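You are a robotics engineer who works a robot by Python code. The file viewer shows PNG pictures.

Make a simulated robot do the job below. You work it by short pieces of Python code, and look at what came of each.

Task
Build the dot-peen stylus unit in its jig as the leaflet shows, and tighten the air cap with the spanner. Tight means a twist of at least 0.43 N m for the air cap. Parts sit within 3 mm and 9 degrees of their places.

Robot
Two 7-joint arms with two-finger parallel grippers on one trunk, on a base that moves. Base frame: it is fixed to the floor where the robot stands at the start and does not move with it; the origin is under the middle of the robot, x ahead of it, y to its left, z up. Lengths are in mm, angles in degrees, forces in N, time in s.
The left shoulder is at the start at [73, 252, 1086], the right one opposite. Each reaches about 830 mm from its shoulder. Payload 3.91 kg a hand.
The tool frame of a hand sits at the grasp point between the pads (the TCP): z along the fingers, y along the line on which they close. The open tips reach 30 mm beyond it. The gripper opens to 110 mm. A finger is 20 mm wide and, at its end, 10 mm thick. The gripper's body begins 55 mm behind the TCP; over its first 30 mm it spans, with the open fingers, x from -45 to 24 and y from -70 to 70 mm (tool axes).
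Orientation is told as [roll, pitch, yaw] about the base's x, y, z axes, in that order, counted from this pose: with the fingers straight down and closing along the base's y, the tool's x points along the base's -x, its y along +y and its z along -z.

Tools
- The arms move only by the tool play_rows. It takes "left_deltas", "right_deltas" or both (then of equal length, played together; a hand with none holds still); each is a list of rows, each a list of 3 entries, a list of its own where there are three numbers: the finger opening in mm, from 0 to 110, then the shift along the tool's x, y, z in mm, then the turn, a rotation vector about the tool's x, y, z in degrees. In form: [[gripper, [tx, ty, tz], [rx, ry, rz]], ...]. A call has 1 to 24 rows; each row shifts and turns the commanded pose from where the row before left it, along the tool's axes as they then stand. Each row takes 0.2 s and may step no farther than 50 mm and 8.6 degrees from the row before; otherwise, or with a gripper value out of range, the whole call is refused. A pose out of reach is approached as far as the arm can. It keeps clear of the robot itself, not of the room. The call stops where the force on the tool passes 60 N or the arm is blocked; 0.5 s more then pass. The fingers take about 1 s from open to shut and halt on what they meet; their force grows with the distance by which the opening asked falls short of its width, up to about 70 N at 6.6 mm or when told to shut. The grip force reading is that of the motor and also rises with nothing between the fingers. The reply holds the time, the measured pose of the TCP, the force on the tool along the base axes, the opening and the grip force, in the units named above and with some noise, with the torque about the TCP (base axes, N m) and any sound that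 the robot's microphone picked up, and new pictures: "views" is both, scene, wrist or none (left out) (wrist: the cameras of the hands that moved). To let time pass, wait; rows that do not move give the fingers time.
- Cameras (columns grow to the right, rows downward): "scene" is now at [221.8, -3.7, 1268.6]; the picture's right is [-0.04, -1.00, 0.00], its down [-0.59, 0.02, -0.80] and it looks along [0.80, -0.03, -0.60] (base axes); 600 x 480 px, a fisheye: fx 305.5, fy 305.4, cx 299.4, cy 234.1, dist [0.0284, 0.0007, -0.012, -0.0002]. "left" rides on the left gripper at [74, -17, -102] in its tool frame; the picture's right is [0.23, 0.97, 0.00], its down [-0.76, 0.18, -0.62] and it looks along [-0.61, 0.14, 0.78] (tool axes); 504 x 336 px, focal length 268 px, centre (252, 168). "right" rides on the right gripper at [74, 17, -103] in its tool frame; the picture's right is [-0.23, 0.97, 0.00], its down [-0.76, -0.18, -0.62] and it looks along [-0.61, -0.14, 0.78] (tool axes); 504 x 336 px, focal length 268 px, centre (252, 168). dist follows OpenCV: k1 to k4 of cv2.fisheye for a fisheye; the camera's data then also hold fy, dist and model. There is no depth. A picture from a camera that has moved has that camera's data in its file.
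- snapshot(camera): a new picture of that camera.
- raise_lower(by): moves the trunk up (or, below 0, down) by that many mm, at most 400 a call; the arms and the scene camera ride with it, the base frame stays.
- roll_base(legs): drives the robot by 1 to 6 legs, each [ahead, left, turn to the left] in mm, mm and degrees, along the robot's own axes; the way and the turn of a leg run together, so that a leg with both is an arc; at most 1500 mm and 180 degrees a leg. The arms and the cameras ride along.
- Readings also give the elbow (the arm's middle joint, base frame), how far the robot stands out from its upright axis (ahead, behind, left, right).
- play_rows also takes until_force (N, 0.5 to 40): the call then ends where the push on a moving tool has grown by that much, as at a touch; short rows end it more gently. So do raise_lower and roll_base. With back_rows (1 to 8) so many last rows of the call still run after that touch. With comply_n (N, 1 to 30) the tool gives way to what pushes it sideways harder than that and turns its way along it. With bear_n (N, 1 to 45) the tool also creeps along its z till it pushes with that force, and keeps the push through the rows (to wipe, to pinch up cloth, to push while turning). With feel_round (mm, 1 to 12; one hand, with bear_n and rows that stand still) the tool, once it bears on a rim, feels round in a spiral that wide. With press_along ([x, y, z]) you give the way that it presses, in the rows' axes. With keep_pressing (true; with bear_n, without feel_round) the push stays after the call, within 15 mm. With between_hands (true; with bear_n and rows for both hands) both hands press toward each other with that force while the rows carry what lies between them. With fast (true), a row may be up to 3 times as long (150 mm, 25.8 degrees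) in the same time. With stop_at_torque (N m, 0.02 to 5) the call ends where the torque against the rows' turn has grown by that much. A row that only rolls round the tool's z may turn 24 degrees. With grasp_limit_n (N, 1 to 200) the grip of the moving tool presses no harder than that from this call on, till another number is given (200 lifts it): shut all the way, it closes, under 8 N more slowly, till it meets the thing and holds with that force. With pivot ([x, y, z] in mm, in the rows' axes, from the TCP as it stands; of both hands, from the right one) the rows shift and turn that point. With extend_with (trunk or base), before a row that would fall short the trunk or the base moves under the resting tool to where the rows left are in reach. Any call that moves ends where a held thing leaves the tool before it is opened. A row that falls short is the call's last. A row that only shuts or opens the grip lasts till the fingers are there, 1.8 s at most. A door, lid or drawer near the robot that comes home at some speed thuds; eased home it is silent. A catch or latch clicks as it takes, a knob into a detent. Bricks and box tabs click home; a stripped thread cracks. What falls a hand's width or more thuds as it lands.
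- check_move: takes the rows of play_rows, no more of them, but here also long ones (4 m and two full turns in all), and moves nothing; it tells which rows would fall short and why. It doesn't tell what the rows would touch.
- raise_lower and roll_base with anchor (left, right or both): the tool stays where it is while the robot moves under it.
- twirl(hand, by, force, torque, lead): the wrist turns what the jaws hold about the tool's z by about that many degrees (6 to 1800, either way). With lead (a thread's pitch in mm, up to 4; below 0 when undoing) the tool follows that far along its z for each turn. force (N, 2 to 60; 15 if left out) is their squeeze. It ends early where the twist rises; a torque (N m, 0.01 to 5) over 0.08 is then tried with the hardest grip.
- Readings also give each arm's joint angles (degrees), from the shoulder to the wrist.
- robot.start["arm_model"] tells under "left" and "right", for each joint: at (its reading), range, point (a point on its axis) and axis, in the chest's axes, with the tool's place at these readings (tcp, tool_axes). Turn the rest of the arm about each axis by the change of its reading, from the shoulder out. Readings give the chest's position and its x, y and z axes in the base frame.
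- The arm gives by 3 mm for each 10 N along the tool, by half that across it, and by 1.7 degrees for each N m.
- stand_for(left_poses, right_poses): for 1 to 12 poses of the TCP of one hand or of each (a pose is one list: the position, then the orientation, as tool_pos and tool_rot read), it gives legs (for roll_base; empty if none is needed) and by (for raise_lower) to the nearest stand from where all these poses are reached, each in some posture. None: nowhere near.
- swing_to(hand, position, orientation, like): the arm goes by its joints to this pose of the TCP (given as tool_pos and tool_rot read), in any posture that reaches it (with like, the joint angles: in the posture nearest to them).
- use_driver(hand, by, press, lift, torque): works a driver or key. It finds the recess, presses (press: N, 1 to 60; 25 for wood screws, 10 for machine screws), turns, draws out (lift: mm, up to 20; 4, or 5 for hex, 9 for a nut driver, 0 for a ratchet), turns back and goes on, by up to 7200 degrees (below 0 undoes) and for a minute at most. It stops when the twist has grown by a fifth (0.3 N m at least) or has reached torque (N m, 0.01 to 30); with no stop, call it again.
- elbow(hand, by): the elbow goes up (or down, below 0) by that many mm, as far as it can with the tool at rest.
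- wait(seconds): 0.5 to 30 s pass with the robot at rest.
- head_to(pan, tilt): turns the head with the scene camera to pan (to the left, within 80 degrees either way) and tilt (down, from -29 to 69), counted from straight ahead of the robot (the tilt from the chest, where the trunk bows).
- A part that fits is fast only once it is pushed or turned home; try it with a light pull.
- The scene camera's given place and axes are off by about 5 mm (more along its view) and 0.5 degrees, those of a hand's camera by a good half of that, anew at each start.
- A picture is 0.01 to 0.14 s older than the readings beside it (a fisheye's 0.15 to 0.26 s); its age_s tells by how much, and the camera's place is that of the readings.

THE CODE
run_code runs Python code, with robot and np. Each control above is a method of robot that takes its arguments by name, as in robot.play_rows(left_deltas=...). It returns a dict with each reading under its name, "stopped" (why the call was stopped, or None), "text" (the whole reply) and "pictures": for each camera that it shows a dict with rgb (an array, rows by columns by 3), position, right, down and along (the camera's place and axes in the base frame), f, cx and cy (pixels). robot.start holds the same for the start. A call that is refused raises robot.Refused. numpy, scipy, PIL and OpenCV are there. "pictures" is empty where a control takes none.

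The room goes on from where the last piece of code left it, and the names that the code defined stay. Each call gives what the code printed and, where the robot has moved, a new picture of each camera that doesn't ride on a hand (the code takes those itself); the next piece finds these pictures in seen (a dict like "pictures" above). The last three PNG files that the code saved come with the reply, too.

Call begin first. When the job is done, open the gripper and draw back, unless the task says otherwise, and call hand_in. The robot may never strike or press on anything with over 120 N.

Request:
begin()

```text
The code runs in /workdir/runs/start0.
clock: 0.0
left_tool_pos: [440.2, 193.3, 1069.0]
left_tool_rot: [0.1, 0.0, 0.1]
left_wrist_force: [-0.5, -0.4, -0.1]
left_moment: [0.02, 0.01, -0.01]
left_opening: 110.2
left_gripper_force: 0.1
left_joint angles: [125.5, 41.3, -64.2, 111.7, 105.1, -115.2, 74.7]
left_elbow: [340.1, 452.6, 1122.2]
right_tool_pos: [346.8, -507.8, 1123.7]
right_tool_rot: [0.0, 0.0, 0.1]
right_wrist_force: [-0.4, -0.9, 0.6]
right_moment: [0.0, 0.0, 0.01]
right_opening: 110.0
right_gripper_force: 0.1
right_joint angles: [142.9, -11.4, 71.2, 105.0, 62.1, 105.1, 78.9]
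right_elbow: [377.7, -214.4, 1219.2]
trunk travel left (down, up): [-350.0, 164.0]
robot x, y, heading: [-0.7, 2.8, 0.1]
stands out: [486.0, 306.0, 526.0, 577.0]
chest position: [56.0, 0.5, 1096.6]
chest axes: [[0.8595, 0.0, -0.5112], [0.0, 1.0, 0.0], [0.5112, 0.0, 0.8595]]
head pan, tilt: [-2.4, 36.5]
at 0 s; pictures: scene
```

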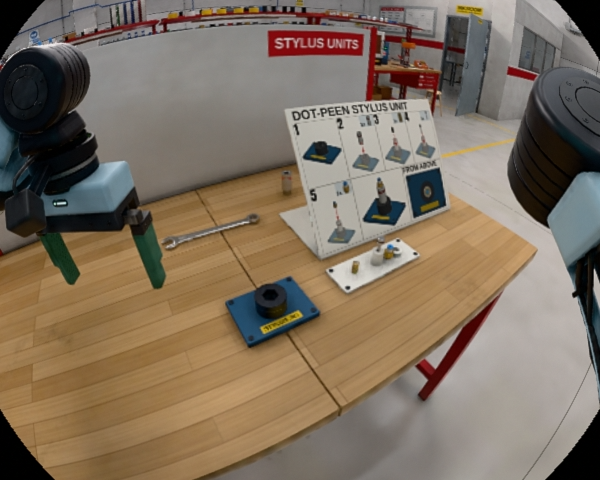

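```python
from PIL import Image
import cv2
print(robot.start.keys())
for k,v in robot.start.items():
    if k not in('pictures','text'): print(k,v)
print({k:{a:b for a,b in v.items() if a!='rgb'} for k,v in robot.start['pictures'].items()})
r=robot.snapshot(camera='scene')
p=r['pictures']['scene']
Image.fromarray(p['rgb']).crop((260,80,480,310)).resize((1100,1150),Image.LANCZOS).save('a.png')
for c in('left','right'):
    r=robot.snapshot(camera=c)
    Image.fromarray(r['pictures'][c]['rgb']).save(c+'.png')
    print({a:b for a,b in r['pictures'][c].items() if a!='rgb'})
```

```text
dict_keys(['stopped', 'text', 'clock', 'left_tool_pos', 'left_tool_rot', 'left_wrist_force', 'left_moment', 'left_opening', 'left_gripper_force', 'left_joint angles', 'left_elbow', 'right_tool_pos', 'right_tool_rot', 'right_wrist_force', 'right_moment', 'right_opening', 'right_gripper_force', 'right_joint angles', 'right_elbow', 'trunk travel left (down, up)', 'robot x, y, heading', 'stands out', 'chest position', 'chest axes', 'head pan, tilt', 'pictures', 'arm_model'])
stopped None
clock 0.0
left_tool_pos [440.2, 193.3, 1069.0]
left_tool_rot [0.1, 0.0, 0.1]
left_wrist_force [-0.5, -0.4, -0.1]
left_moment [0.02, 0.01, -0.01]
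left_opening 110.2
left_gripper_force 0.1
left_joint angles [125.5, 41.3, -64.2, 111.7, 105.1, -115.2, 74.7]
left_elbow [340.1, 452.6, 1122.2]
right_tool_pos [346.8, -507.8, 1123.7]
right_tool_rot [0.0, 0.0, 0.1]
right_wrist_force [-0.4, -0.9, 0.6]
right_moment [0.0, 0.0, 0.01]
right_opening 110.0
right_gripper_force 0.1
right_joint angles [142.9, -11.4, 71.2, 105.0, 62.1, 105.1, 78.9]
right_elbow [377.7, -214.4, 1219.2]
trunk travel left (down, up) [-350.0, 164.0]
robot x, y, heading [-0.7, 2.8, 0.1]
stands out [486.0, 306.0, 526.0, 577.0]
chest position [56.0, 0.5, 1096.6]
chest axes [[0.8595, 0.0, -0.5112], [0.0, 1.0, 0.0], [0.5112, 0.0, 0.8595]]
head pan, tilt [-2.4, 36.5]
arm_model {'left': {'at': [125.45, 41.33, -64.19, 111.67, 105.12, -115.17, 74.66], 'range': [[-66.0, 170.0], [-23.0, 147.0], [-147.0, 147.0], [2.0, 144.0], [-164.0, 164.0], [-115.0, 115.0], [-172.0, 172.0]], 'point': [[20.0, 182.0, 0.0], [20.0, 252.0, 0.0], [81.1, 317.9, 43.5], [230.5, 451.5, 165.9], [249.1, 376.7, 233.9], [246.9, 194.5, 336.1], [275.0, 194.5, 288.8]], 'axis': [[0.0, -1.0, 0.0], [-0.58, 0.0, 0.8146], [-0.6117, -0.6604, -0.4356], [0.7564, -0.327, -0.5666], [0.0106, 0.8721, -0.4892], [-0.8287, -0.2662, -0.4924], [-0.511, 0.0008, 0.8596]], 'slides': [False, False, False, False, False, False, False], 'tcp': [344.0, 194.4, 172.8], 'tool_axes': [[-0.8596, -0.0017, -0.511], [-0.0011, 1.0, -0.0015], [0.511, -0.0008, -0.8596]]}, 'right': {'at': [142.88, -11.44, 71.22, 104.98, 62.09, 105.05, 78.92], 'range': [[-66.0, 170.0], [-23.0, 147.0], [-147.0, 147.0], [2.0, 144.0], [-164.0, 164.0], [-115.0, 115.0], [-172.0, 172.0]], 'point': [[20.0, -182.0, 0.0], [20.0, -252.0, 0.0], [79.1, -232.2, 78.0], [212.6, -213.8, 270.4], [199.9, -308.4, 308.5], [139.1, -506.4, 335.8], [167.2, -506.5, 288.5]], 'axis':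 [[0.0, -1.0, 0.0], [0.7974, 0.0, -0.6035], [0.5915, 0.1983, 0.7815], [0.7934, -0.3156, -0.5204], [-0.2914, -0.9477, 0.1304], [0.8436, -0.1903, 0.5021], [0.5112, -0.0014, -0.8595]], 'slides': [False, False, False, False, False, False, False], 'tcp': [236.2, -506.7, 172.5], 'tool_axes': [[-0.8595, -0.0018, -0.5112], [-0.0009, 1.0, -0.0021], [0.5112, -0.0014, -0.8595]]}}
{'scene': {'position': array([ 221.8,   -3.7, 1268.6]), 'right': array([-0.0412, -0.9992,  0.    ]), 'down': array([-0.5948,  0.0245, -0.8035]), 'along': array([ 0.8029, -0.0331, -0.5953]), 'f': 305.5, 'cx': 299.4, 'cy': 234.1, 'fy': 305.4, 'dist': array([ 0.0284,  0.0007, -0.012 , -0.0002]), 'model': 'fisheye', 'age_s': 0.216}, 'right': {'position': array([ 273.9, -489.1, 1226.5]), 'right': array([ 0.2248,  0.9744, -0.0024]), 'down': array([ 0.7618, -0.1742,  0.6239]), 'along': array([ 0.6075, -0.1421, -0.7815]), 'f': 268.0, 'cx': 252.0, 'cy': 168.0, 'age_s': 0.042}, 'left': {'position': array([ 366.4,  178. , 1171.7]), 'right': array([-2.297e-01,  9.733e-01, -5.000e-04]), 'down': array([0.7611, 0.18  , 0.6231]), 'along': array([ 0.6065,  0.1428, -0.7821]), 'f': 268.0, 'cx': 252.0, 'cy': 168.0, 'age_s': 0.029}}
{'position': array([ 366.4,  178. , 1171.7]), 'right': array([-2.297e-01,  9.733e-01, -5.000e-04]), 'down': array([0.7611, 0.18  , 0.6231]), 'along': array([ 0.6065,  0.1428, -0.7821]), 'f': 268.0, 'cx': 252.0, 'cy': 168.0, 'age_s': 0.029}
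{'position': array([ 273.9, -489.1, 1226.5]), 'right': array([ 0.2248,  0.9744, -0.0024]), 'down': array([ 0.7618, -0.1742,  0.6239]), 'along': array([ 0.6075, -0.1421, -0.7815]), 'f': 268.0, 'cx': 252.0, 'cy': 168.0, 'age_s': 0.042}
at 0 s; pictures: a.png, left.png, right.png
```

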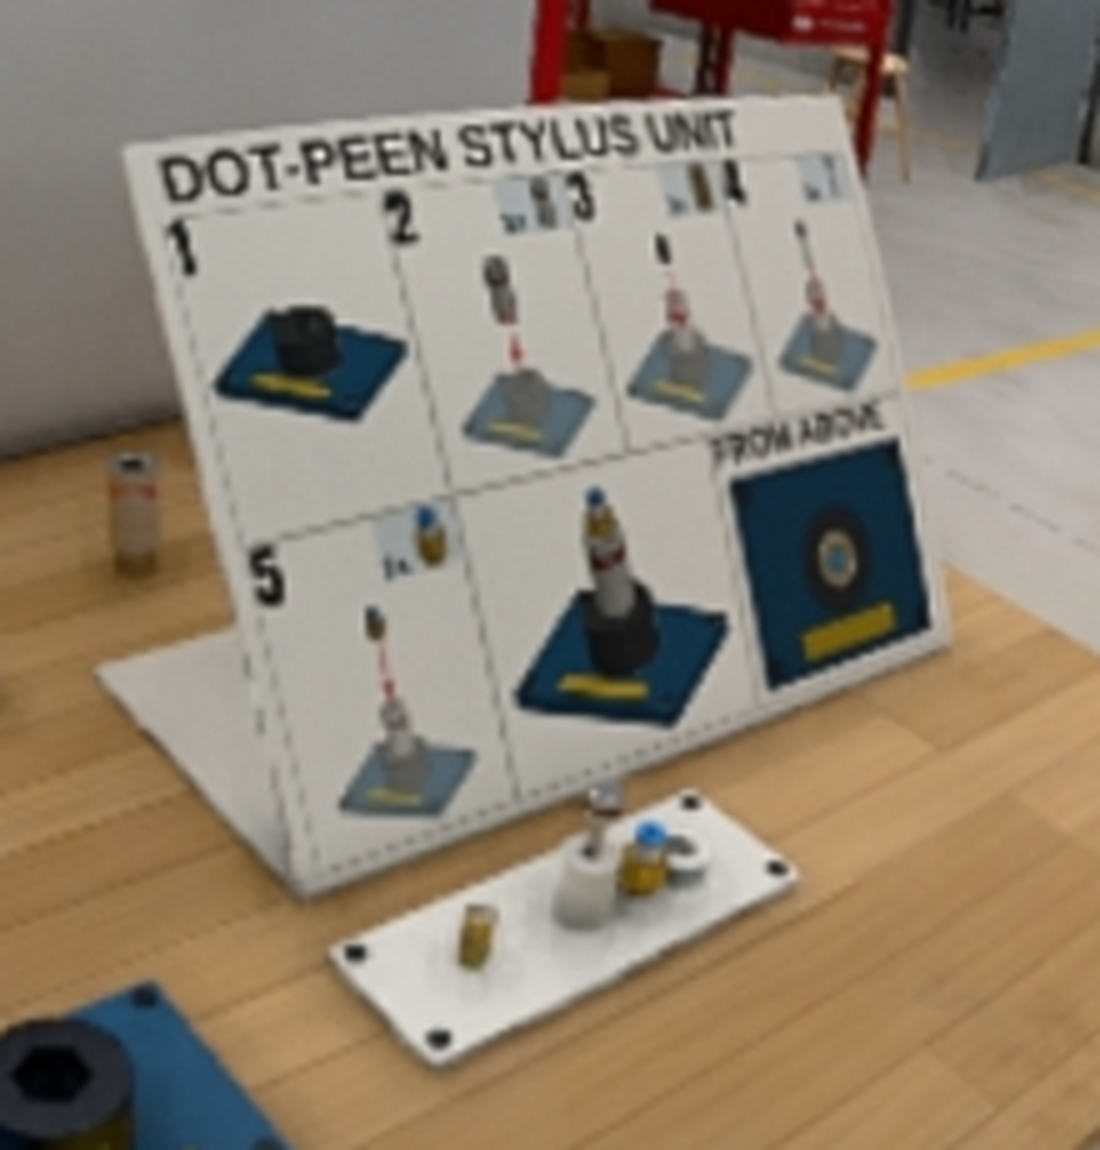

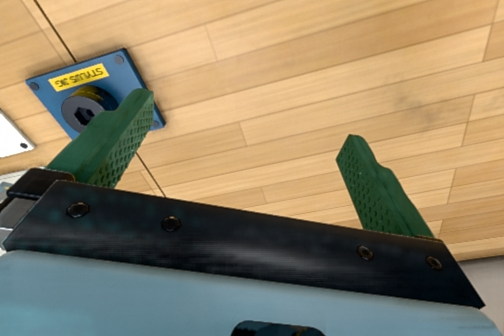

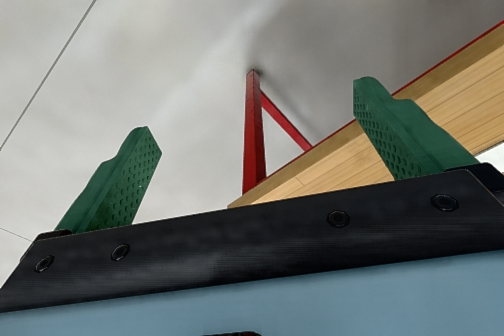

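```python
from scipy.spatial.transform import Rotation as Rot
np.set_printoptions(precision=2,suppress=True)
R0=np.diag([-1.,1,-1])
def rpy2R(rpy): return Rot.from_euler('xyz',rpy,degrees=True).as_matrix()@R0
def R2rpy(R): return Rot.from_matrix(R@R0).as_euler('xyz',degrees=True)
def ray(p,u,v):
    if p.get('model')=='fisheye':
        K=np.array([[p['f'],0,p['cx']],[0,p['fy'],p['cy']],[0,0,1]])
        x,y=cv2.fisheye.undistortPoints(np.array([[[u,v]]],float),K,np.array(p['dist'],float))[0,0]
    else: x,y=(u-p['cx'])/p['f'],(v-p['cy'])/p['f']
    d=x*np.array(p['right'])+y*np.array(p['down'])+np.array(p['along'])
    return np.array(p['position'],float),d/np.linalg.norm(d)
def proj(p,X):
    d=np.array(X,float)-p['position']
    c=np.array([d@p['right'],d@p['down'],d@p['along']])
    if p.get('model')=='fisheye':
        r=np.hypot(c[0],c[1]);t=np.arctan2(r,c[2]);k=p['dist']
        td=t*(1+k[0]*t**2+k[1]*t**4+k[2]*t**6+k[3]*t**8)
        return np.array([p['cx']+p['f']*td*c[0]/r,p['cy']+p['fy']*td*c[1]/r])
    return np.array([p['cx']+p['f']*c[0]/c[2],p['cy']+p['f']*c[1]/c[2]])
def onz(p,u,v,z):
    o,d=ray(p,u,v);return o+d*(z-o[2])/d[2]
def tri(*obs):
    A=np.zeros((3,3));b=np.zeros(3);rs=[ray(*o) for o in obs]
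    for o,d in rs:
        M=np.eye(3)-np.outer(d,d);A+=M;b+=M@o
    X=np.linalg.solve(A,b)
    return X,[round(float(np.linalg.norm(np.cross(X-o,d))),2) for o,d in rs]
def snap(c): return robot.snapshot(camera=c)['pictures'][c]
def crop(p,box,s,name,grid=0,rot=False):
    from PIL import ImageDraw
    im=p['rgb'] if isinstance(p,dict) else p
    x0,y0,x1,y1=box
    I=Image.fromarray(np.clip(im,0,255).astype(np.uint8)).crop(box).resize((int((x1-x0)*s),int((y1-y0)*s)),Image.BICUBIC)
    if grid:
        D=ImageDraw.Draw(I)
        for x in range((x0//grid+1)*grid,x1,grid):
            X=(x-x0+.5)*s;D.line([X,0,X,8],fill=(255,0,0));D.text((X+2,8),str(x),fill=(255,0,0))
            for y in range((y0//grid+1)*grid,y1,grid):
                Y=(y-y0+.5)*s;D.line([X-2,Y,X+2,Y],fill=(255,0,0));D.line([X,Y-2,X,Y+2],fill=(255,0,0))
        for y in range((y0//grid+1)*grid,y1,grid):
            Y=(y-y0+.5)*s;D.line([0,Y,8,Y],fill=(255,0,0));D.text((10,Y-5),str(y),fill=(255,0,0))
    if rot: I=I.rotate(180)
    I.save(name)
S0=snap('scene');L0=snap('left')
crop(S0,(150,160,440,360),4,'a.png',20)
crop(L0,(0,30,200,170),5,'b.png',20)
```

```text
at 0 s; pictures: a.png, b.png
```

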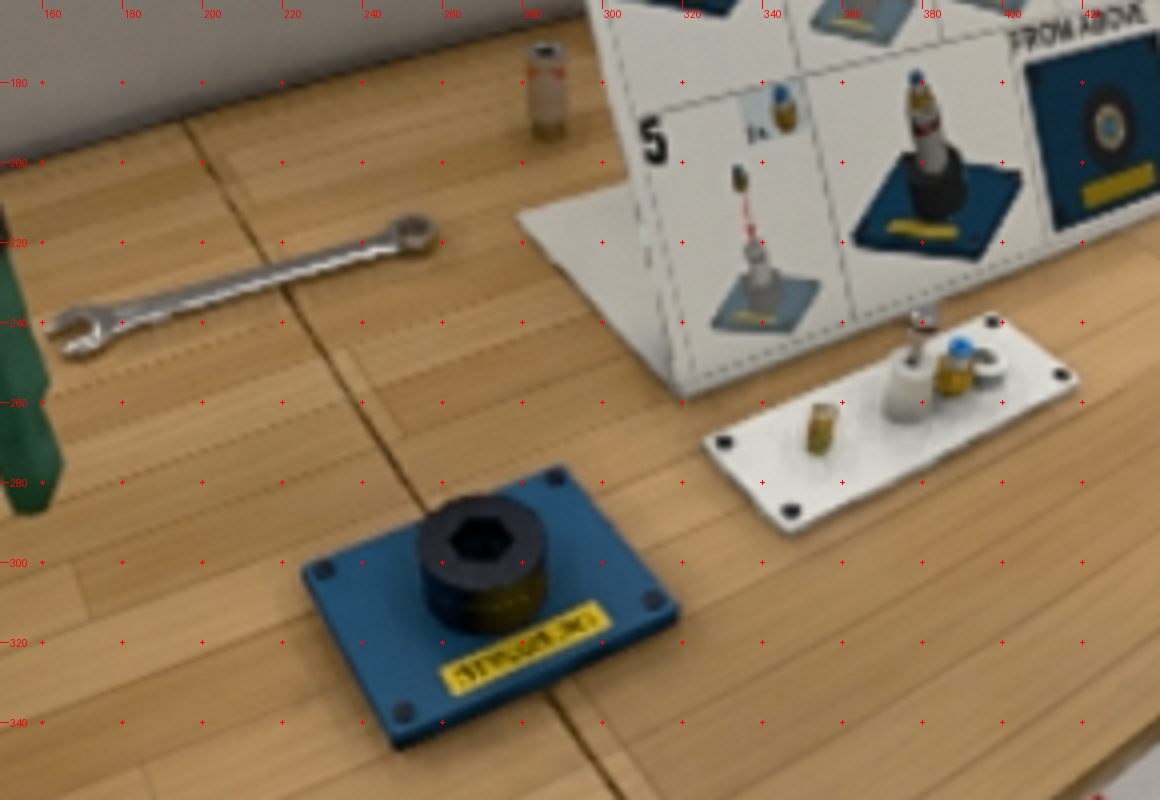

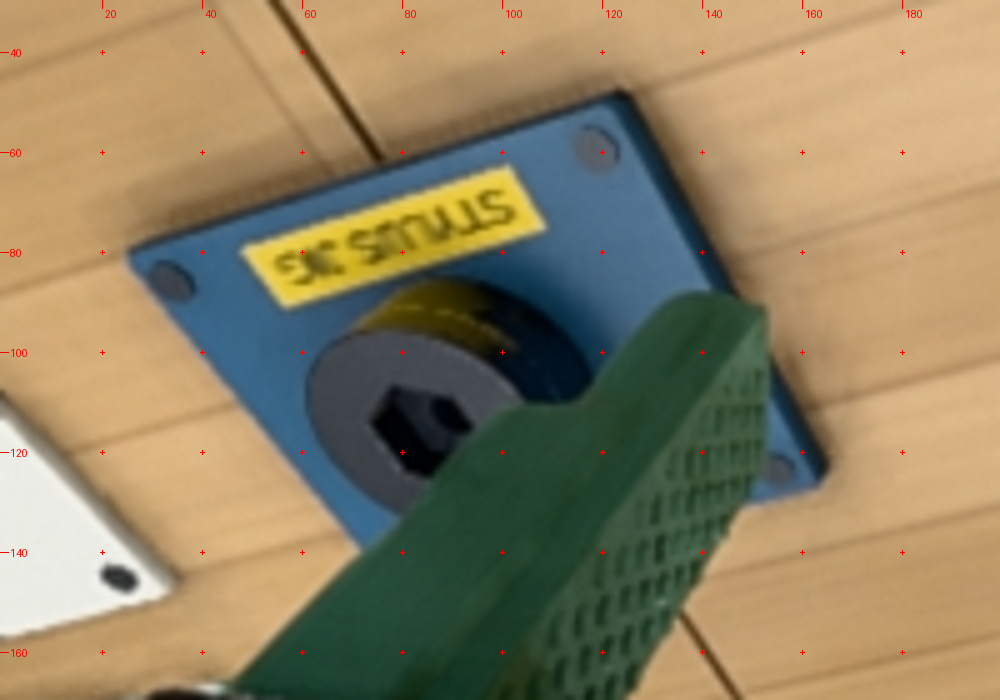

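```python
print(tri((S0,250.3,337.5),(L0,119,59.3)))
print(tri((S0,312.7,309.3),(L0,33.8,85.8)))
print(tri((S0,230.3,301.6),(L0,155,123.5)))
print(tri((S0,347.2,287.2),(L0,23.2,145)))
zt=865
for n,uv in dict(body=(286.5,192),spO=(168,243),spR=(253,217),spring=(354.3,271),pin=(376.5,261),cap=(388,256),ring=(396,253),leafL=(320,259),leafR=(450,210),leafB=(279,213),tblc=(538,252),tble=(340,414)).items(): print(n,onz(S0,*uv,zt))
```

```text
(array([484.47,  60.3 , 879.91]), [1.97, 1.97])
(array([539.3 , -37.91, 876.35]), [2.63, 2.63])
(array([553.17,  98.61, 883.28]), [2.94, 2.94])
(array([ 676.46, -125.61,  801.71]), [12.46, 12.46])
body [961.86   1.27 865.  ]
spO [744.61 271.93 865.  ]
spR [840.31  83.27 865.  ]
spring [ 642.09 -127.18  865.  ]
pin [ 668.35 -178.22  865.  ]
cap [ 682.27 -206.7   865.  ]
ring [ 690.79 -227.06  865.  ]
leafL [680.6  -63.96 865.  ]
leafR [ 859.28 -439.71  865.  ]
leafB [855.19  20.32 865.  ]
tblc [ 665.98 -621.75  865.  ]
tble [365.26 -63.25 865.  ]
at 0 s; pictures: none, as the robot has not moved
```

```python
from scipy.optimize import least_squares
zt=872
BL=onz(S0,320,259,zt);BR=onz(S0,450,210,zt)
e=(BR-BL)/np.linalg.norm(BR-BL);n=np.array([-e[1],e[0],0])
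def f(q):
    up=n*q[0]+np.array([0,0,q[1]])
    return np.r_[proj(S0,BL+up)-[285,109],proj(S0,BR+up)-[428,99]]
s=least_squares(f,[50,200]);print(BL,BR,n,s.x,s.fun)
LUP=n*s.x[0]+np.array([0,0,s.x[1]])
ST={}
def upd(r):
    global LAST
    LAST=r
    for h in('left','right'):
        if h+'_tool_pos' in r:
            ST[h]=dict(p=np.array(r[h+'_tool_pos']),R=rpy2R(r[h+'_tool_rot']),o=r[h+'_opening'])
    return r
upd(robot.start)
GR={'left':110,'right':110}
def show(r,h):
    print(h,'pos',r[h+'_tool_pos'],'rot',r[h+'_tool_rot'],'F',r[h+'_wrist_force'],'M',r[h+'_moment'],'op',r[h+'_opening'],'gf',r[h+'_gripper_force'],'t',r['clock'],'STOP:' if r['stopped'] else '',r['stopped'] or '')
def mkrows(p0,Ra,p1,Rb,g,step=40,ast=7.5):
    rv=Rot.from_matrix(Ra.T@Rb).as_rotvec(degrees=True)
    N=max(1,int(np.ceil(max(np.linalg.norm(p1-p0)/step,np.linalg.norm(rv)/ast))))
    rows=[];R=Ra.copy();dR=Rot.from_rotvec(rv/N,degrees=True).as_matrix()
    for i in range(N):
        rows.append([float(g),(R.T@(p1-p0)/N).tolist(),(rv/N).tolist()]);R=R@dR
    return rows
def asR(R,h):
    if R is None: return ST[h]['R']
    R=np.array(R,float)
    return rpy2R(R) if R.shape==(3,) else R
def play(h,rows,quiet=False,**kw):
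    for i in range(0,len(rows),24):
        r=upd(robot.play_rows(**{h+'_deltas':rows[i:i+24]},**kw))
        GR[h]=rows[min(i+23,len(rows)-1)][0]
        if r['stopped']: break
    if not quiet or r['stopped']: show(r,h)
    return r
def goto(h,pos=None,R=None,g=None,step=40,ast=7.5,quiet=False,**kw):
    R=asR(R,h);pos=ST[h]['p'] if pos is None else np.array(pos,float)
    return play(h,mkrows(ST[h]['p'],ST[h]['R'],pos,R,GR[h] if g is None else g,step,ast),quiet=quiet,**kw)
def chk(h,pos,R=None):
    rows=mkrows(ST[h]['p'],ST[h]['R'],np.array(pos,float),asR(R,h),GR[h],step=1e4,ast=1e3)
    rows=mkrows(ST[h]['p'],ST[h]['R'],np.array(pos,float),asR(R,h),GR[h],step=50,ast=8.5)
    print(robot.check_move(**{h+'_deltas':rows[:24]})['text'])
def rel(h,d,g=None,step=40,**kw):
    d=np.array(d,float);N=max(1,int(np.ceil(np.linalg.norm(d)/step)))
    return play(h,[[GR[h] if g is None else g,(ST[h]['R'].T@d/N).tolist(),[0,0,0]]]*N,**kw)
def grip(h,g,**kw): return play(h,[[g,[0,0,0],[0,0,0]]],**kw)
CAMP={'left':np.array([74,-17,-102.]),'right':np.array([74,17,-103.])}
def lookpose(h,X,rpy,dist,uv=(252,85)):
    R=rpy2R(rpy);s=1 if h=='left' else -1
    ri=np.array([.23*s,.97,0]);dn=np.array([-.76,.18*s,-.62]);al=np.array([-.61,.14*s,.78])
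    d=al+ri*(uv[0]-252)/268+dn*(uv[1]-168)/268;d/=np.linalg.norm(d)
    return np.array(X)-R@d*dist-R@CAMP[h]
C=(BL+BR)/2+LUP/2;print(C)
P=lookpose('right',C,[0,-40,28],300);print(P,rpy2R([0,-40,28]))
chk('right',P,[0,-40,28])
```

```text
[672.65 -62.92 872.  ] [ 848.22 -432.15  872.  ] [0.9  0.43 0.  ] [145.84 260.8 ] [-0.07 -0.11  0.04  0.16]
[ 826.28 -216.22 1002.4 ]
[ 700.33 -275.05 1115.68] [[-0.68 -0.47  0.57]
 [-0.36  0.88  0.3 ]
 [-0.64  0.   -0.77]]
right hand would fall short: row 2, 3, 4, 5, 6, 7, 8, 9 (row 2: the arm would meet the robot's body; short by 10.0 mm and 1.0 degrees; another posture of the arm reaches the last pose; with extend_with the robot looks for a place from which the rows are in reach)
at 0 s; pictures: scene
```

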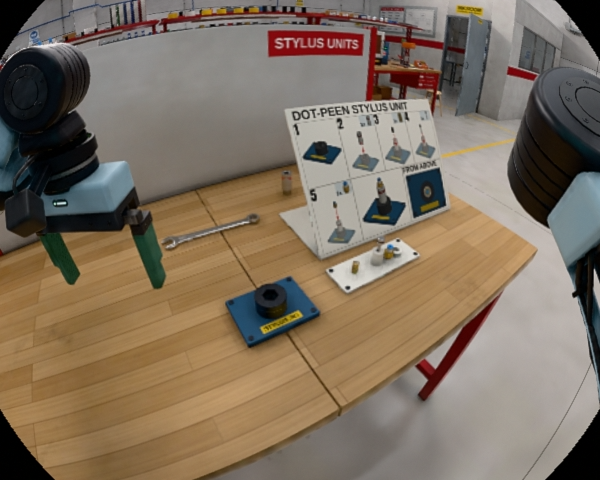

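```python
AM=robot.start['arm_model']
def chest(r=None):
    r=r or LAST
    return np.array(r['chest position']),np.array(r['chest axes']).T
def fk(h,q,ch=None,pts=False):
    m=AM[h];cp,cR=ch or chest()
    R=np.eye(3);t=np.zeros(3);P=[]
    for i in range(7):
        a=np.array(m['axis'][i]);a=a/np.linalg.norm(a);p=np.array(m['point'][i])
        P.append(cp+cR@(R@p+t))
        Ri=Rot.from_rotvec(a*np.radians(q[i]-m['at'][i])).as_matrix()
        t=R@(p-Ri@p)+t;R=R@Ri
    X=cp+cR@(R@np.array(m['tcp'])+t);RR=cR@R@np.array(m['tool_axes']).T
    return (X,RR,np.array(P)) if pts else (X,RR)
for h in('left','right'):
    X,RR=fk(h,robot.start[h+'_joint angles']);print(X,R2rpy(RR))
def iks(h,pos,R,n=30,ch=None,seed=0):
    R=asR(R,h);rg=np.array(AM[h]['range']);rng=np.random.default_rng(seed);out=[]
    mid=rg.mean(1);half=(rg[:,1]-rg[:,0])/2
    def f(q):
        X,RR=fk(h,q,ch)
        return np.r_[X-pos,200*Rot.from_matrix(RR.T@R).as_rotvec(),1.0*((q-mid)/half)**3]
    for i in range(n):
        s=least_squares(f,rng.uniform(mid-.8*half,mid+.8*half),bounds=(rg[:,0],rg[:,1]),max_nfev=60)
        if np.linalg.norm(s.fun[:6])<1.5 and not any(np.abs(s.x-o[1]).max()<20 for o in out):
            out.append((np.min(half-np.abs(s.x-mid)),s.x,fk(h,s.x,ch,True)[2][3]))
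    out.sort(key=lambda o:-o[0]);return out
for o in iks('right',np.array([560,-330,1130]),[0,-30,25]): print(o)
for P_ in ([955,0,910,0,0,0],[955,0,910,0,-30,0],[548,31,950,0,0,0]):
    print(robot.stand_for(left_poses=[P_])['text']);print(robot.stand_for(right_poses=[P_])['text'])
```

```text
[ 439.91  194.79 1069.51] [ 0.01 -0.05  0.09]
[ 346.97 -506.23 1124.2 ] [-0.03 -0.05  0.07]
(np.float64(25.637182672849917), array([-11.43, 121.36,  62.33,  97.66, 109.51, -71.75,  10.92]), array([ 214.99, -521.88, 1222.24]))
(np.float64(18.897245457383008), array([  3.19, 128.1 ,  40.09,  97.66, 120.91, -61.36,   5.61]), array([ 195.5 , -501.5 , 1271.35]))
(np.float64(17.10511040847257), array([121.92,  56.66, -53.77,  97.66,  87.4 , -97.89,  14.79]), array([ 275.9 , -516.27, 1108.17]))
(np.float64(6.732384287415925), array([ 132.95,   59.82,  -69.44,   97.65,  -86.88,   90.8 , -165.27]), array([ 258.24, -525.1 , 1137.09]))
(np.float64(3.71446721365848), array([ -15.5 ,  120.39,   68.  ,   97.65,  -72.71,   74.09, -168.29]), array([ 219.84, -524.54, 1211.33]))
(np.float64(2.842170943040401e-14), array([ 13.8 , 141.8 ,  17.55,  97.65, -37.62,  48.76, 172.  ]), array([ 178.31, -450.22, 1333.63]))
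legs: [[375.0, -375.0, 0.0]]
by: 0.0
legs: [[225.0, -150.0, 0.0], [0.0, 0.0, 60.0]]
by: 0.0
legs: [[225.0, -225.0, 0.0], [0.0, 0.0, -15.0]]
by: 0.0
legs: [[225.0, 0.0, 0.0], [0.0, 0.0, 30.0]]
by: 0.0
legs: [[75.0, 0.0, 0.0]]
by: 0.0
legs: [[75.0, 0.0, 0.0]]
by: 0.0
at 0 s; pictures: scene
```

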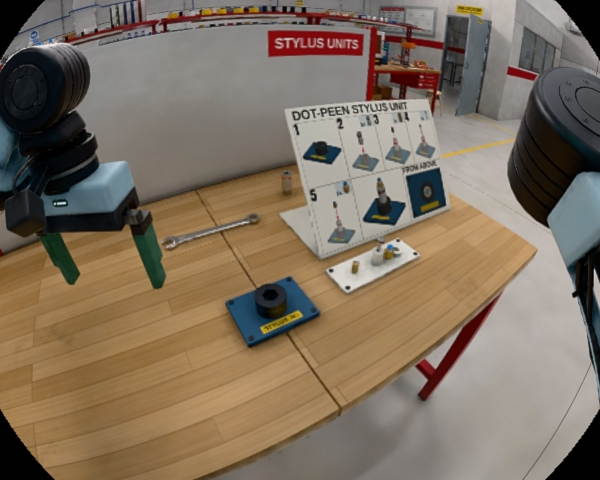

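```python
r=upd(robot.raise_lower(by=160));print(r['text'])
for o in iks('right',np.array([560,-330,1200]),[0,-35,25]): print(o)
for P_ in ([955,0,910,0,0,0],[955,0,910,0,-30,0],[548,31,950,0,0,0]):
    print(robot.stand_for(left_poses=[P_])['text']);print(robot.stand_for(right_poses=[P_])['text'])
```

```text
clock: 2.6
left_tool_pos: [441.6, 194.2, 1226.2]
left_tool_rot: [-0.1, 0.2, 0.1]
left_wrist_force: [0.0, 0.3, -1.4]
left_moment: [-0.02, 0.03, -0.07]
left_opening: 110.2
left_gripper_force: 0.1
left_joint angles: [101.6, 36.6, -66.2, 97.9, 96.8, -115.1, 63.4]
left_elbow: [291.1, 427.5, 1283.0]
right_tool_pos: [349.5, -505.6, 1281.7]
right_tool_rot: [0.0, 0.0, 0.1]
right_wrist_force: [0.8, 0.8, -0.1]
right_moment: [-0.01, 0.01, -0.01]
right_opening: 110.0
right_gripper_force: 0.0
right_joint angles: [110.1, -8.4, 65.0, 95.0, 74.7, 114.9, 87.3]
right_elbow: [330.4, -231.7, 1336.6]
trunk travel left (down, up): [-510.0, 4.0]
robot x, y, heading: [-0.6, 2.8, 0.1]
stands out: [492.0, 280.0, 505.0, 577.0]
chest position: [-10.9, 1.0, 1258.3]
chest axes: [[0.9892, 0.0, -0.1467], [0.0, 1.0, 0.0], [0.1467, 0.0, 0.9892]]
head pan, tilt: [-2.4, 36.6]
(np.float64(39.663325936707395), array([ 94.08,  58.16, -66.6 ,  94.23,  82.91, -75.34,  10.13]), array([ 208.15, -519.24, 1252.04]))
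(np.float64(28.035046751575564), array([ 78.37,  51.7 , -42.54,  94.22,  73.04, -86.96,   7.63]), array([ 225.13, -499.64, 1199.81]))
(np.float64(20.400896505940878), array([-39.29, 126.6 ,  47.19,  94.22, 109.43, -47.36,   6.73]), array([ 182.43, -505.1 , 1385.7 ]))
(np.float64(4.521118075784514), array([141.17, -18.48, 133.55,  94.24,  86.48,  62.85,  87.4 ]), array([ 259.86, -166.13, 1459.05]))
(np.float64(3.8523513200491664), array([-24.72, 143.15,  16.94,  94.21, -36.74,  30.31, 166.96]), array([ 181.37, -443.63, 1467.05]))
(np.float64(3.5374323103135055), array([140.02, -19.46, 131.7 ,  94.21, -92.14, -64.43, -92.65]), array([ 262.45, -161.22, 1453.66]))
(np.float64(2.442986123540237), array([  99.53,   59.18,  -74.28,   94.21,  -94.39,   72.11, -169.56]), array([ 204.  , -522.04, 1267.12]))
(np.float64(2.842170943040401e-14), array([  64.21,   26.31,   -4.84,   94.2 , -135.97,  112.42,  172.  ]), array([ 273.26, -396.26, 1111.57]))
legs: [[300.0, -375.0, 0.0], [0.0, 0.0, -30.0]]
by: -100.0
legs: [[225.0, -75.0, 0.0], [0.0, 0.0, 60.0]]
by: -100.0
legs: [[300.0, -225.0, 0.0]]
by: -100.0
legs: [[225.0, 0.0, 0.0], [0.0, 0.0, 30.0]]
by: -100.0
legs: [[75.0, -75.0, 0.0]]
by: 0.0
legs: [[75.0, 0.0, 0.0]]
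by: -100.0
at 3 s; pictures: scene
```

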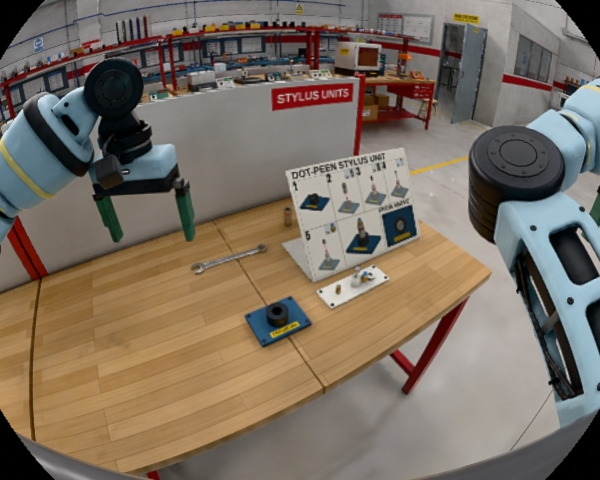

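```python
S1=seen['scene']
r=upd(robot.swing_to(hand='right',position=[520,-350,1210],orientation=[0,-35,25],like=[94,58,-66,94,83,-75,10]));print(r['text'])
p=snap('right');crop(p,(0,0,504,336),2,'a.png',rot=True)
```

```text
Traceback (most recent call last):
  File "code7", line 3, in <module>
    r=upd(robot.swing_to(hand='right',position=[520,-350,1210],orientation=[0,-35,25],like=[94,58,-66,94,83,-75,10]));print(r['text'])
          ~~~~~~~~~~~~~~^^^^^^^^^^^^^^^^^^^^^^^^^^^^^^^^^^^^^^^^^^^^^^^^^^^^^^^^^^^^^^^^^^^^^^^^^^^^^^^^^^^^^^^^^^^^
Refused: it found no way there; nothing moved
at 3 s; pictures: scene
```

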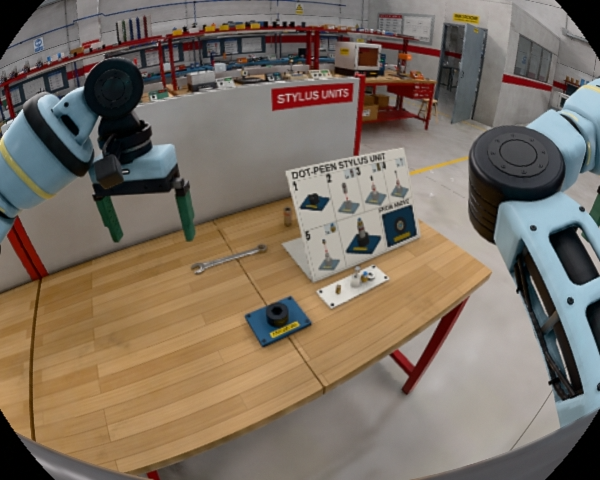

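```python
q0=np.array(LAST['right_joint angles']);q1=np.array([94,58,-66,94,83,-75,10.])
for t in np.linspace(0,1,9):
    q=q0+(q1-q0)*t;X,RR,P=fk('right',q,pts=True);print(round(t,2),q,X,R2rpy(RR),P[3],P[5])
```

```text
0.0 [110.1  -8.4  65.   95.   74.7 114.9  87.3] [ 349.01 -505.66 1281.81] [-0.03  0.1   0.1 ] [ 332.68 -229.25 1335.1 ] [ 349.37 -505.53 1471.8 ]
0.12 [108.09  -0.1   48.62  94.88  75.74  91.16  77.64] [ 282.23 -620.42 1383.56] [-37.97   5.74  -3.17] [ 333.73 -272.9  1330.66] [ 303.69 -504.49 1532.55]
0.25 [106.07   8.2   32.25  94.75  76.78  67.43  67.97] [ 209.68 -650.94 1538.52] [-76.7   17.48 -16.97] [ 329.77 -314.29 1323.93] [ 276.2  -477.92 1580.16]
0.38 [104.06  16.5   15.88  94.62  77.81  43.69  58.31] [ 181.85 -578.37 1694.63] [-119.23   22.17  -44.6 ] [ 321.34 -353.38 1315.06] [ 273.32 -435.76 1608.67]
0.5 [102.05  24.8   -0.5   94.5   78.85  19.95  48.65] [ 234.48 -435.51 1786.81] [-158.01    8.82  -74.32] [ 308.65 -390.36 1304.27] [ 295.65 -390.32 1612.7 ]
0.62 [100.04  33.1  -16.88  94.38  79.89  -3.79  38.99] [ 358.93 -291.31 1766.74] [174.64 -19.67 -93.16] [ 291.55 -425.46 1291.9 ] [ 337.7  -353.94 1588.63]
0.75 [ 98.03  41.4  -33.25  94.25  80.92 -27.53  29.33] [ 499.71 -213.54 1628.72] [148.78 -55.06 -95.55] [ 269.59 -458.77 1278.49] [ 388.78 -336.58 1535.71]
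0.88 [ 96.01  49.7  -49.62  94.12  81.96 -51.26  19.66] [ 583.42 -232.61 1416.38] [ 44.27 -72.76  -8.72] [ 242.18 -490.07 1264.85] [ 434.9  -344.   1456.74]
1.0 [ 94.  58. -66.  94.  83. -75.  10.] [ 561.82 -328.86 1204.18] [  0.3  -35.82  24.92] [ 208.81 -518.75 1252.01] [ 461.41 -376.61 1358.24]
at 3 s; pictures: none, as the robot has not moved
```

```python
def swingq(h,q):
    X,RR=fk(h,q)
    r=upd(robot.swing_to(hand=h,position=X.tolist(),orientation=R2rpy(RR).tolist(),like=[float(a) for a in q]));show(r,h);print(r[h+'_joint angles']);return r
for t in (.2,.4,.6,.8,1):
    r=swingq('right',q0+(q1-q0)*t)
    if r['stopped']:break
p=snap('right');crop(p,(0,0,504,336),2,'a.png',rot=True)
```

```text
right pos [236.3, -651.2, 1472.8] rot [-61.1, 12.8, -9.5] F [0.8, 0.8, -0.1] M [0.02, -0.02, 0.03] op 110.0 gf 0.0 t 4.9  
[125.8, -10.7, 64.9, 94.9, 47.5, 53.3, 85.6]
right pos [181.9, -555.9, 1720.3] rot [-127.7, 21.0, -50.9] F [-0.5, 0.6, -0.1] M [0.03, 0.02, -0.03] op 110.0 gf 0.0 t 6.5  
[112.8, -3.2, 35.2, 94.7, 27.4, 18.2, 88.6]
right pos [325.0, -318.6, 1783.5] rot [179.8, -13.2, -90.3] F [0.5, -0.2, 0.1] M [0.01, -0.01, -0.01] op 110.0 gf 0.0 t 10.1  
[120.1, 53.3, -53.6, 94.2, 101.9, 28.8, 43.6]
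right pos [540.7, -211.4, 1551.3] rot [127.6, -68.8, -82.2] F [-0.2, -0.1, 1.5] M [-0.03, -0.02, 0.0] op 110.0 gf 0.1 t 12.5  
[97.0, 44.7, -39.7, 94.0, 81.8, -37.2, 24.8]
right pos [559.1, -328.7, 1210.5] rot [0.2, -36.2, 25.1] F [0.0, -0.5, 0.1] M [0.0, 0.0, -0.03] op 110.0 gf 0.2 t 14.2  
[92.2, 57.5, -63.0, 94.3, 81.8, -76.5, 10.2]
at 14 s; pictures: scene, a.png
```

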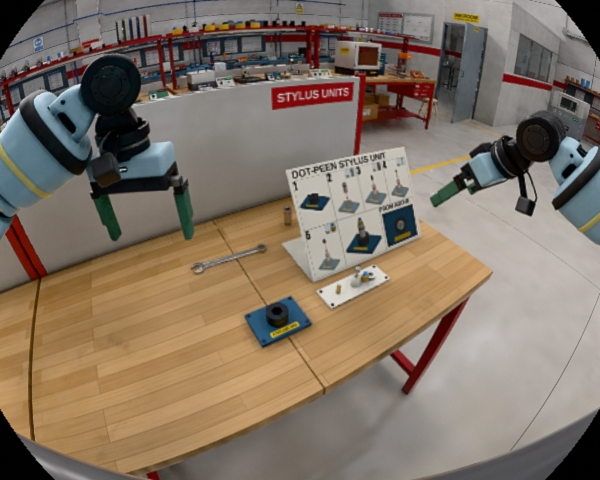

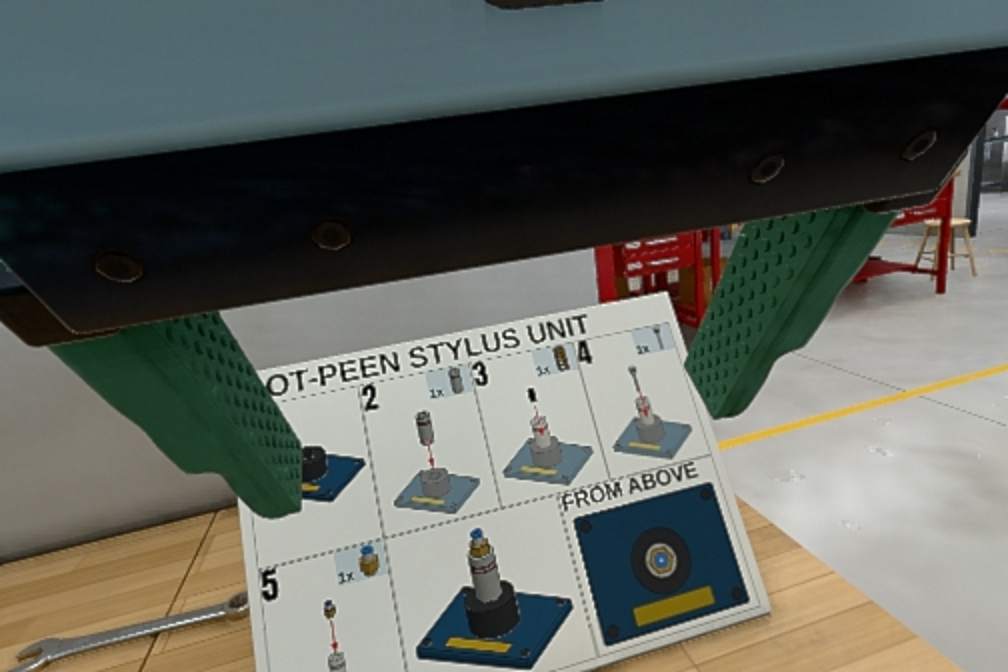

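```python
r=upd(robot.raise_lower(by=-80));show(r,'right');print(r['chest position'],r['chest axes'])
def leaf(a,b): return BL+(BR-BL)*a+LUP*b
NL=np.cross(BR-BL,LUP);NL/=np.linalg.norm(NL);print(NL)
P=lookpose('right',leaf(.62,.72),[0,-45,28],230,uv=(240,70));print(P,(P-BL)@NL)
chk('right',P,[0,-45,28])
```

```text
right pos [558.9, -328.3, 1129.6] rot [0.0, -36.1, 25.2] F [0.3, -0.2, -0.9] M [0.01, -0.01, 0.03] op 110.0 gf 0.0 t 15.8  
[35.3, 0.3, 1178.8] [[0.9186, 0.0, -0.3951], [0.0, 1.0, -0.0001], [0.3951, 0.0, 0.9186]]
[-0.79 -0.37  0.49]
[ 803.48 -275.93 1144.02] 109.47284682149925
right hand would fall short: row 6 (row 6: the arm is stretched; short by 5.0 mm and 0.0 degrees; the last pose is in reach with the trunk moved by -50.0 mm; with extend_with the robot looks for a place from which the rows are in reach)
at 16 s; pictures: scene
```

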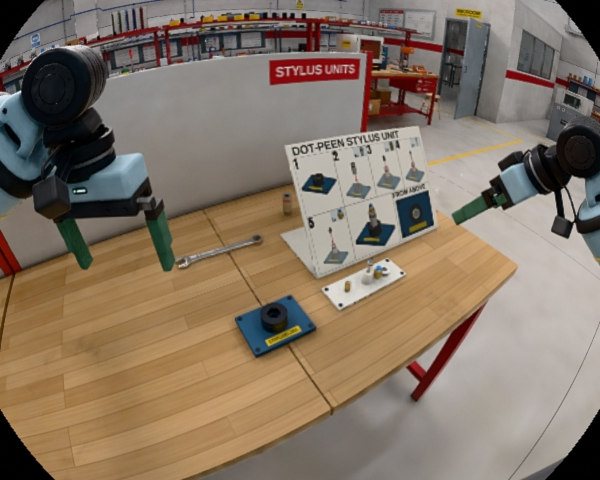

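```python
print(tri((S0,428,99),(p,503.5-668/2,335.5-293/2)),leaf(1,1))
print(tri((S0,450,210),(p,503.5-772/2,335.5-612/2)),leaf(1,0))
P=lookpose('right',leaf(.55,.72),[0,-50,28],250,uv=(240,70));print(P,(P-BL)@NL)
r=goto('right',P,[0,-50,28])
def avg(c,n=4):
    ps=[snap(c) for i in range(n)];q=dict(ps[-1]);q['rgb']=np.mean([a['rgb'].astype(float) for a in ps],0)
    for k in('position','right','down','along'): q[k]=np.mean([a[k] for a in ps],0)
    return q
p=avg('right');crop(p,(80,0,400,190),4,'a.png',rot=True)
```

```text
(array([ 994.98, -378.02, 1124.34]), [6.13, 6.13]) [ 979.92 -369.52 1132.8 ]
(array([ 865.84, -447.66,  856.6 ]), [4.04, 4.04]) [ 848.22 -432.15  872.  ]
[ 767.69 -260.07 1144.43] 131.94276438056687
right pos [768.2, -260.6, 1144.9] rot [-0.1, -49.8, 28.1] F [-0.8, 0.0, -0.6] M [-0.01, 0.03, -0.01] op 110.0 gf 0.1 t 17.5
at 18 s; pictures: scene, a.png
```

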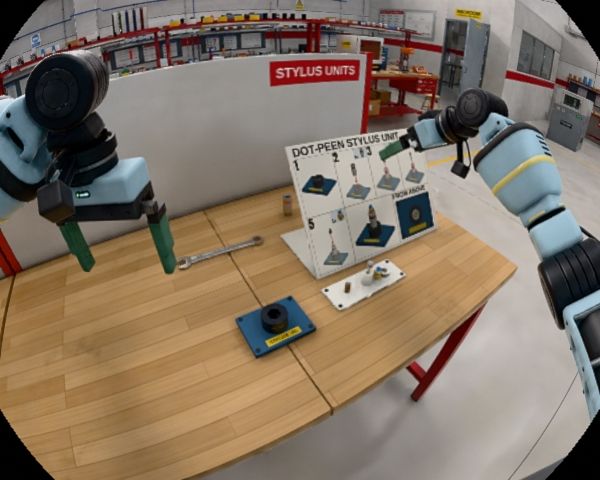

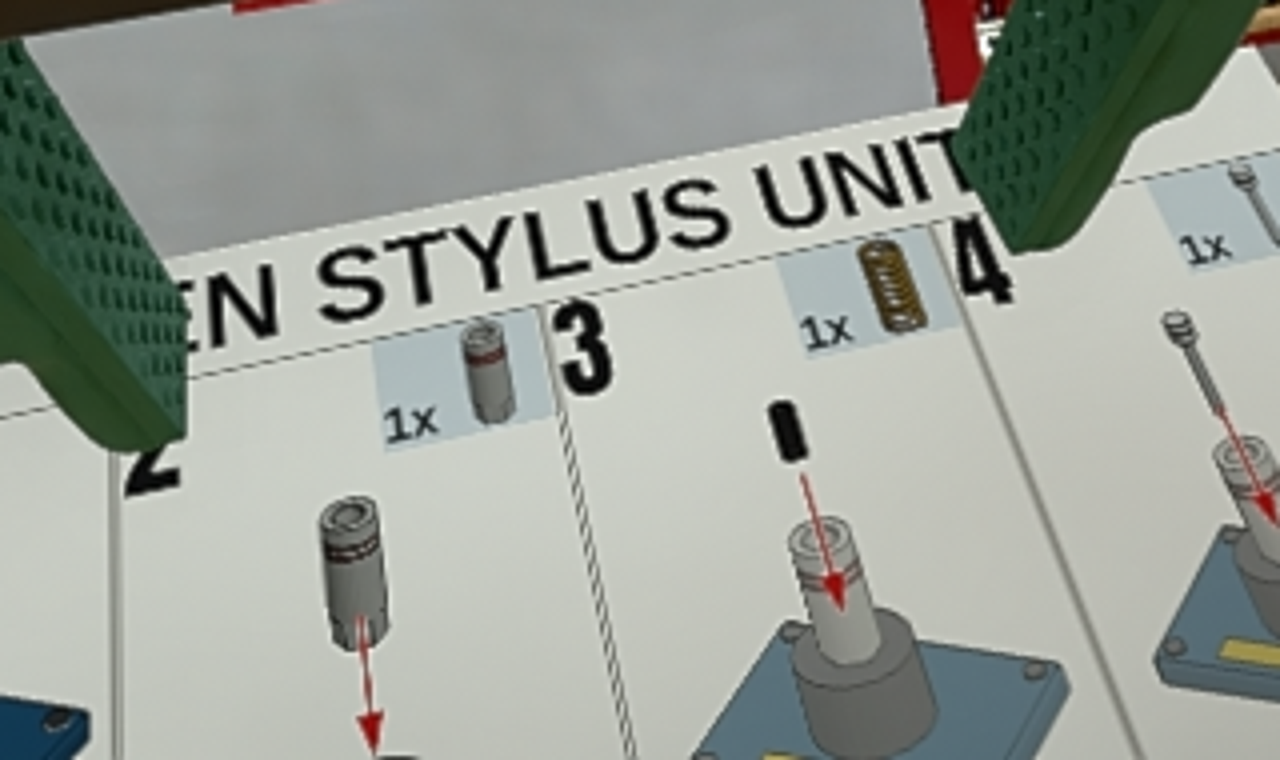

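```python
P=lookpose('right',leaf(.85,.75),[0,-50,28],250,uv=(240,70));print(P,(P-BL)@NL)
r=goto('right',P,[0,-50,28])
p=avg('right');crop(p,(80,0,400,190),4,'a.png',rot=True)
P=lookpose('right',leaf(.68,.25),[0,-40,28],270,uv=(240,75));print(P,(P-BL)@NL)
r=goto('right',P,[0,-40,28])
p=avg('right');crop(p,(60,0,420,190),3.5,'b.png',rot=True)
P=lookpose('right',leaf(.25,.27),[0,-40,28],260,uv=(240,75));print(P,(P-BL)@NL)
r=goto('right',P,[0,-40,28])
p=avg('right');crop(p,(60,0,420,190),3.5,'c.png',rot=True)
```

```text
[ 824.31 -368.96 1152.25] 131.94276438056693
right pos [802.3, -330.4, 1147.8] rot [0.5, -50.2, 27.6] F [-0.3, -0.6, 0.9] M [0.0, 0.01, 0.04] op 110.0 gf 0.0 t 18.7  
[ 724.68 -335.92 1045.39] 145.93455939896657
right pos [723.4, -335.4, 1045.9] rot [-0.1, -39.9, 27.6] F [0.6, 0.2, -0.8] M [0.0, -0.01, -0.02] op 110.0 gf 0.1 t 20.1  
[ 659.85 -172.93 1045.44] 135.96979121670674
right pos [659.7, -173.3, 1042.5] rot [-0.1, -39.9, 28.2] F [0.0, 0.0, -0.5] M [-0.02, 0.0, -0.02] op 110.0 gf 0.0 t 21.6
at 22 s; pictures: scene, a.png, b.png, c.png
```

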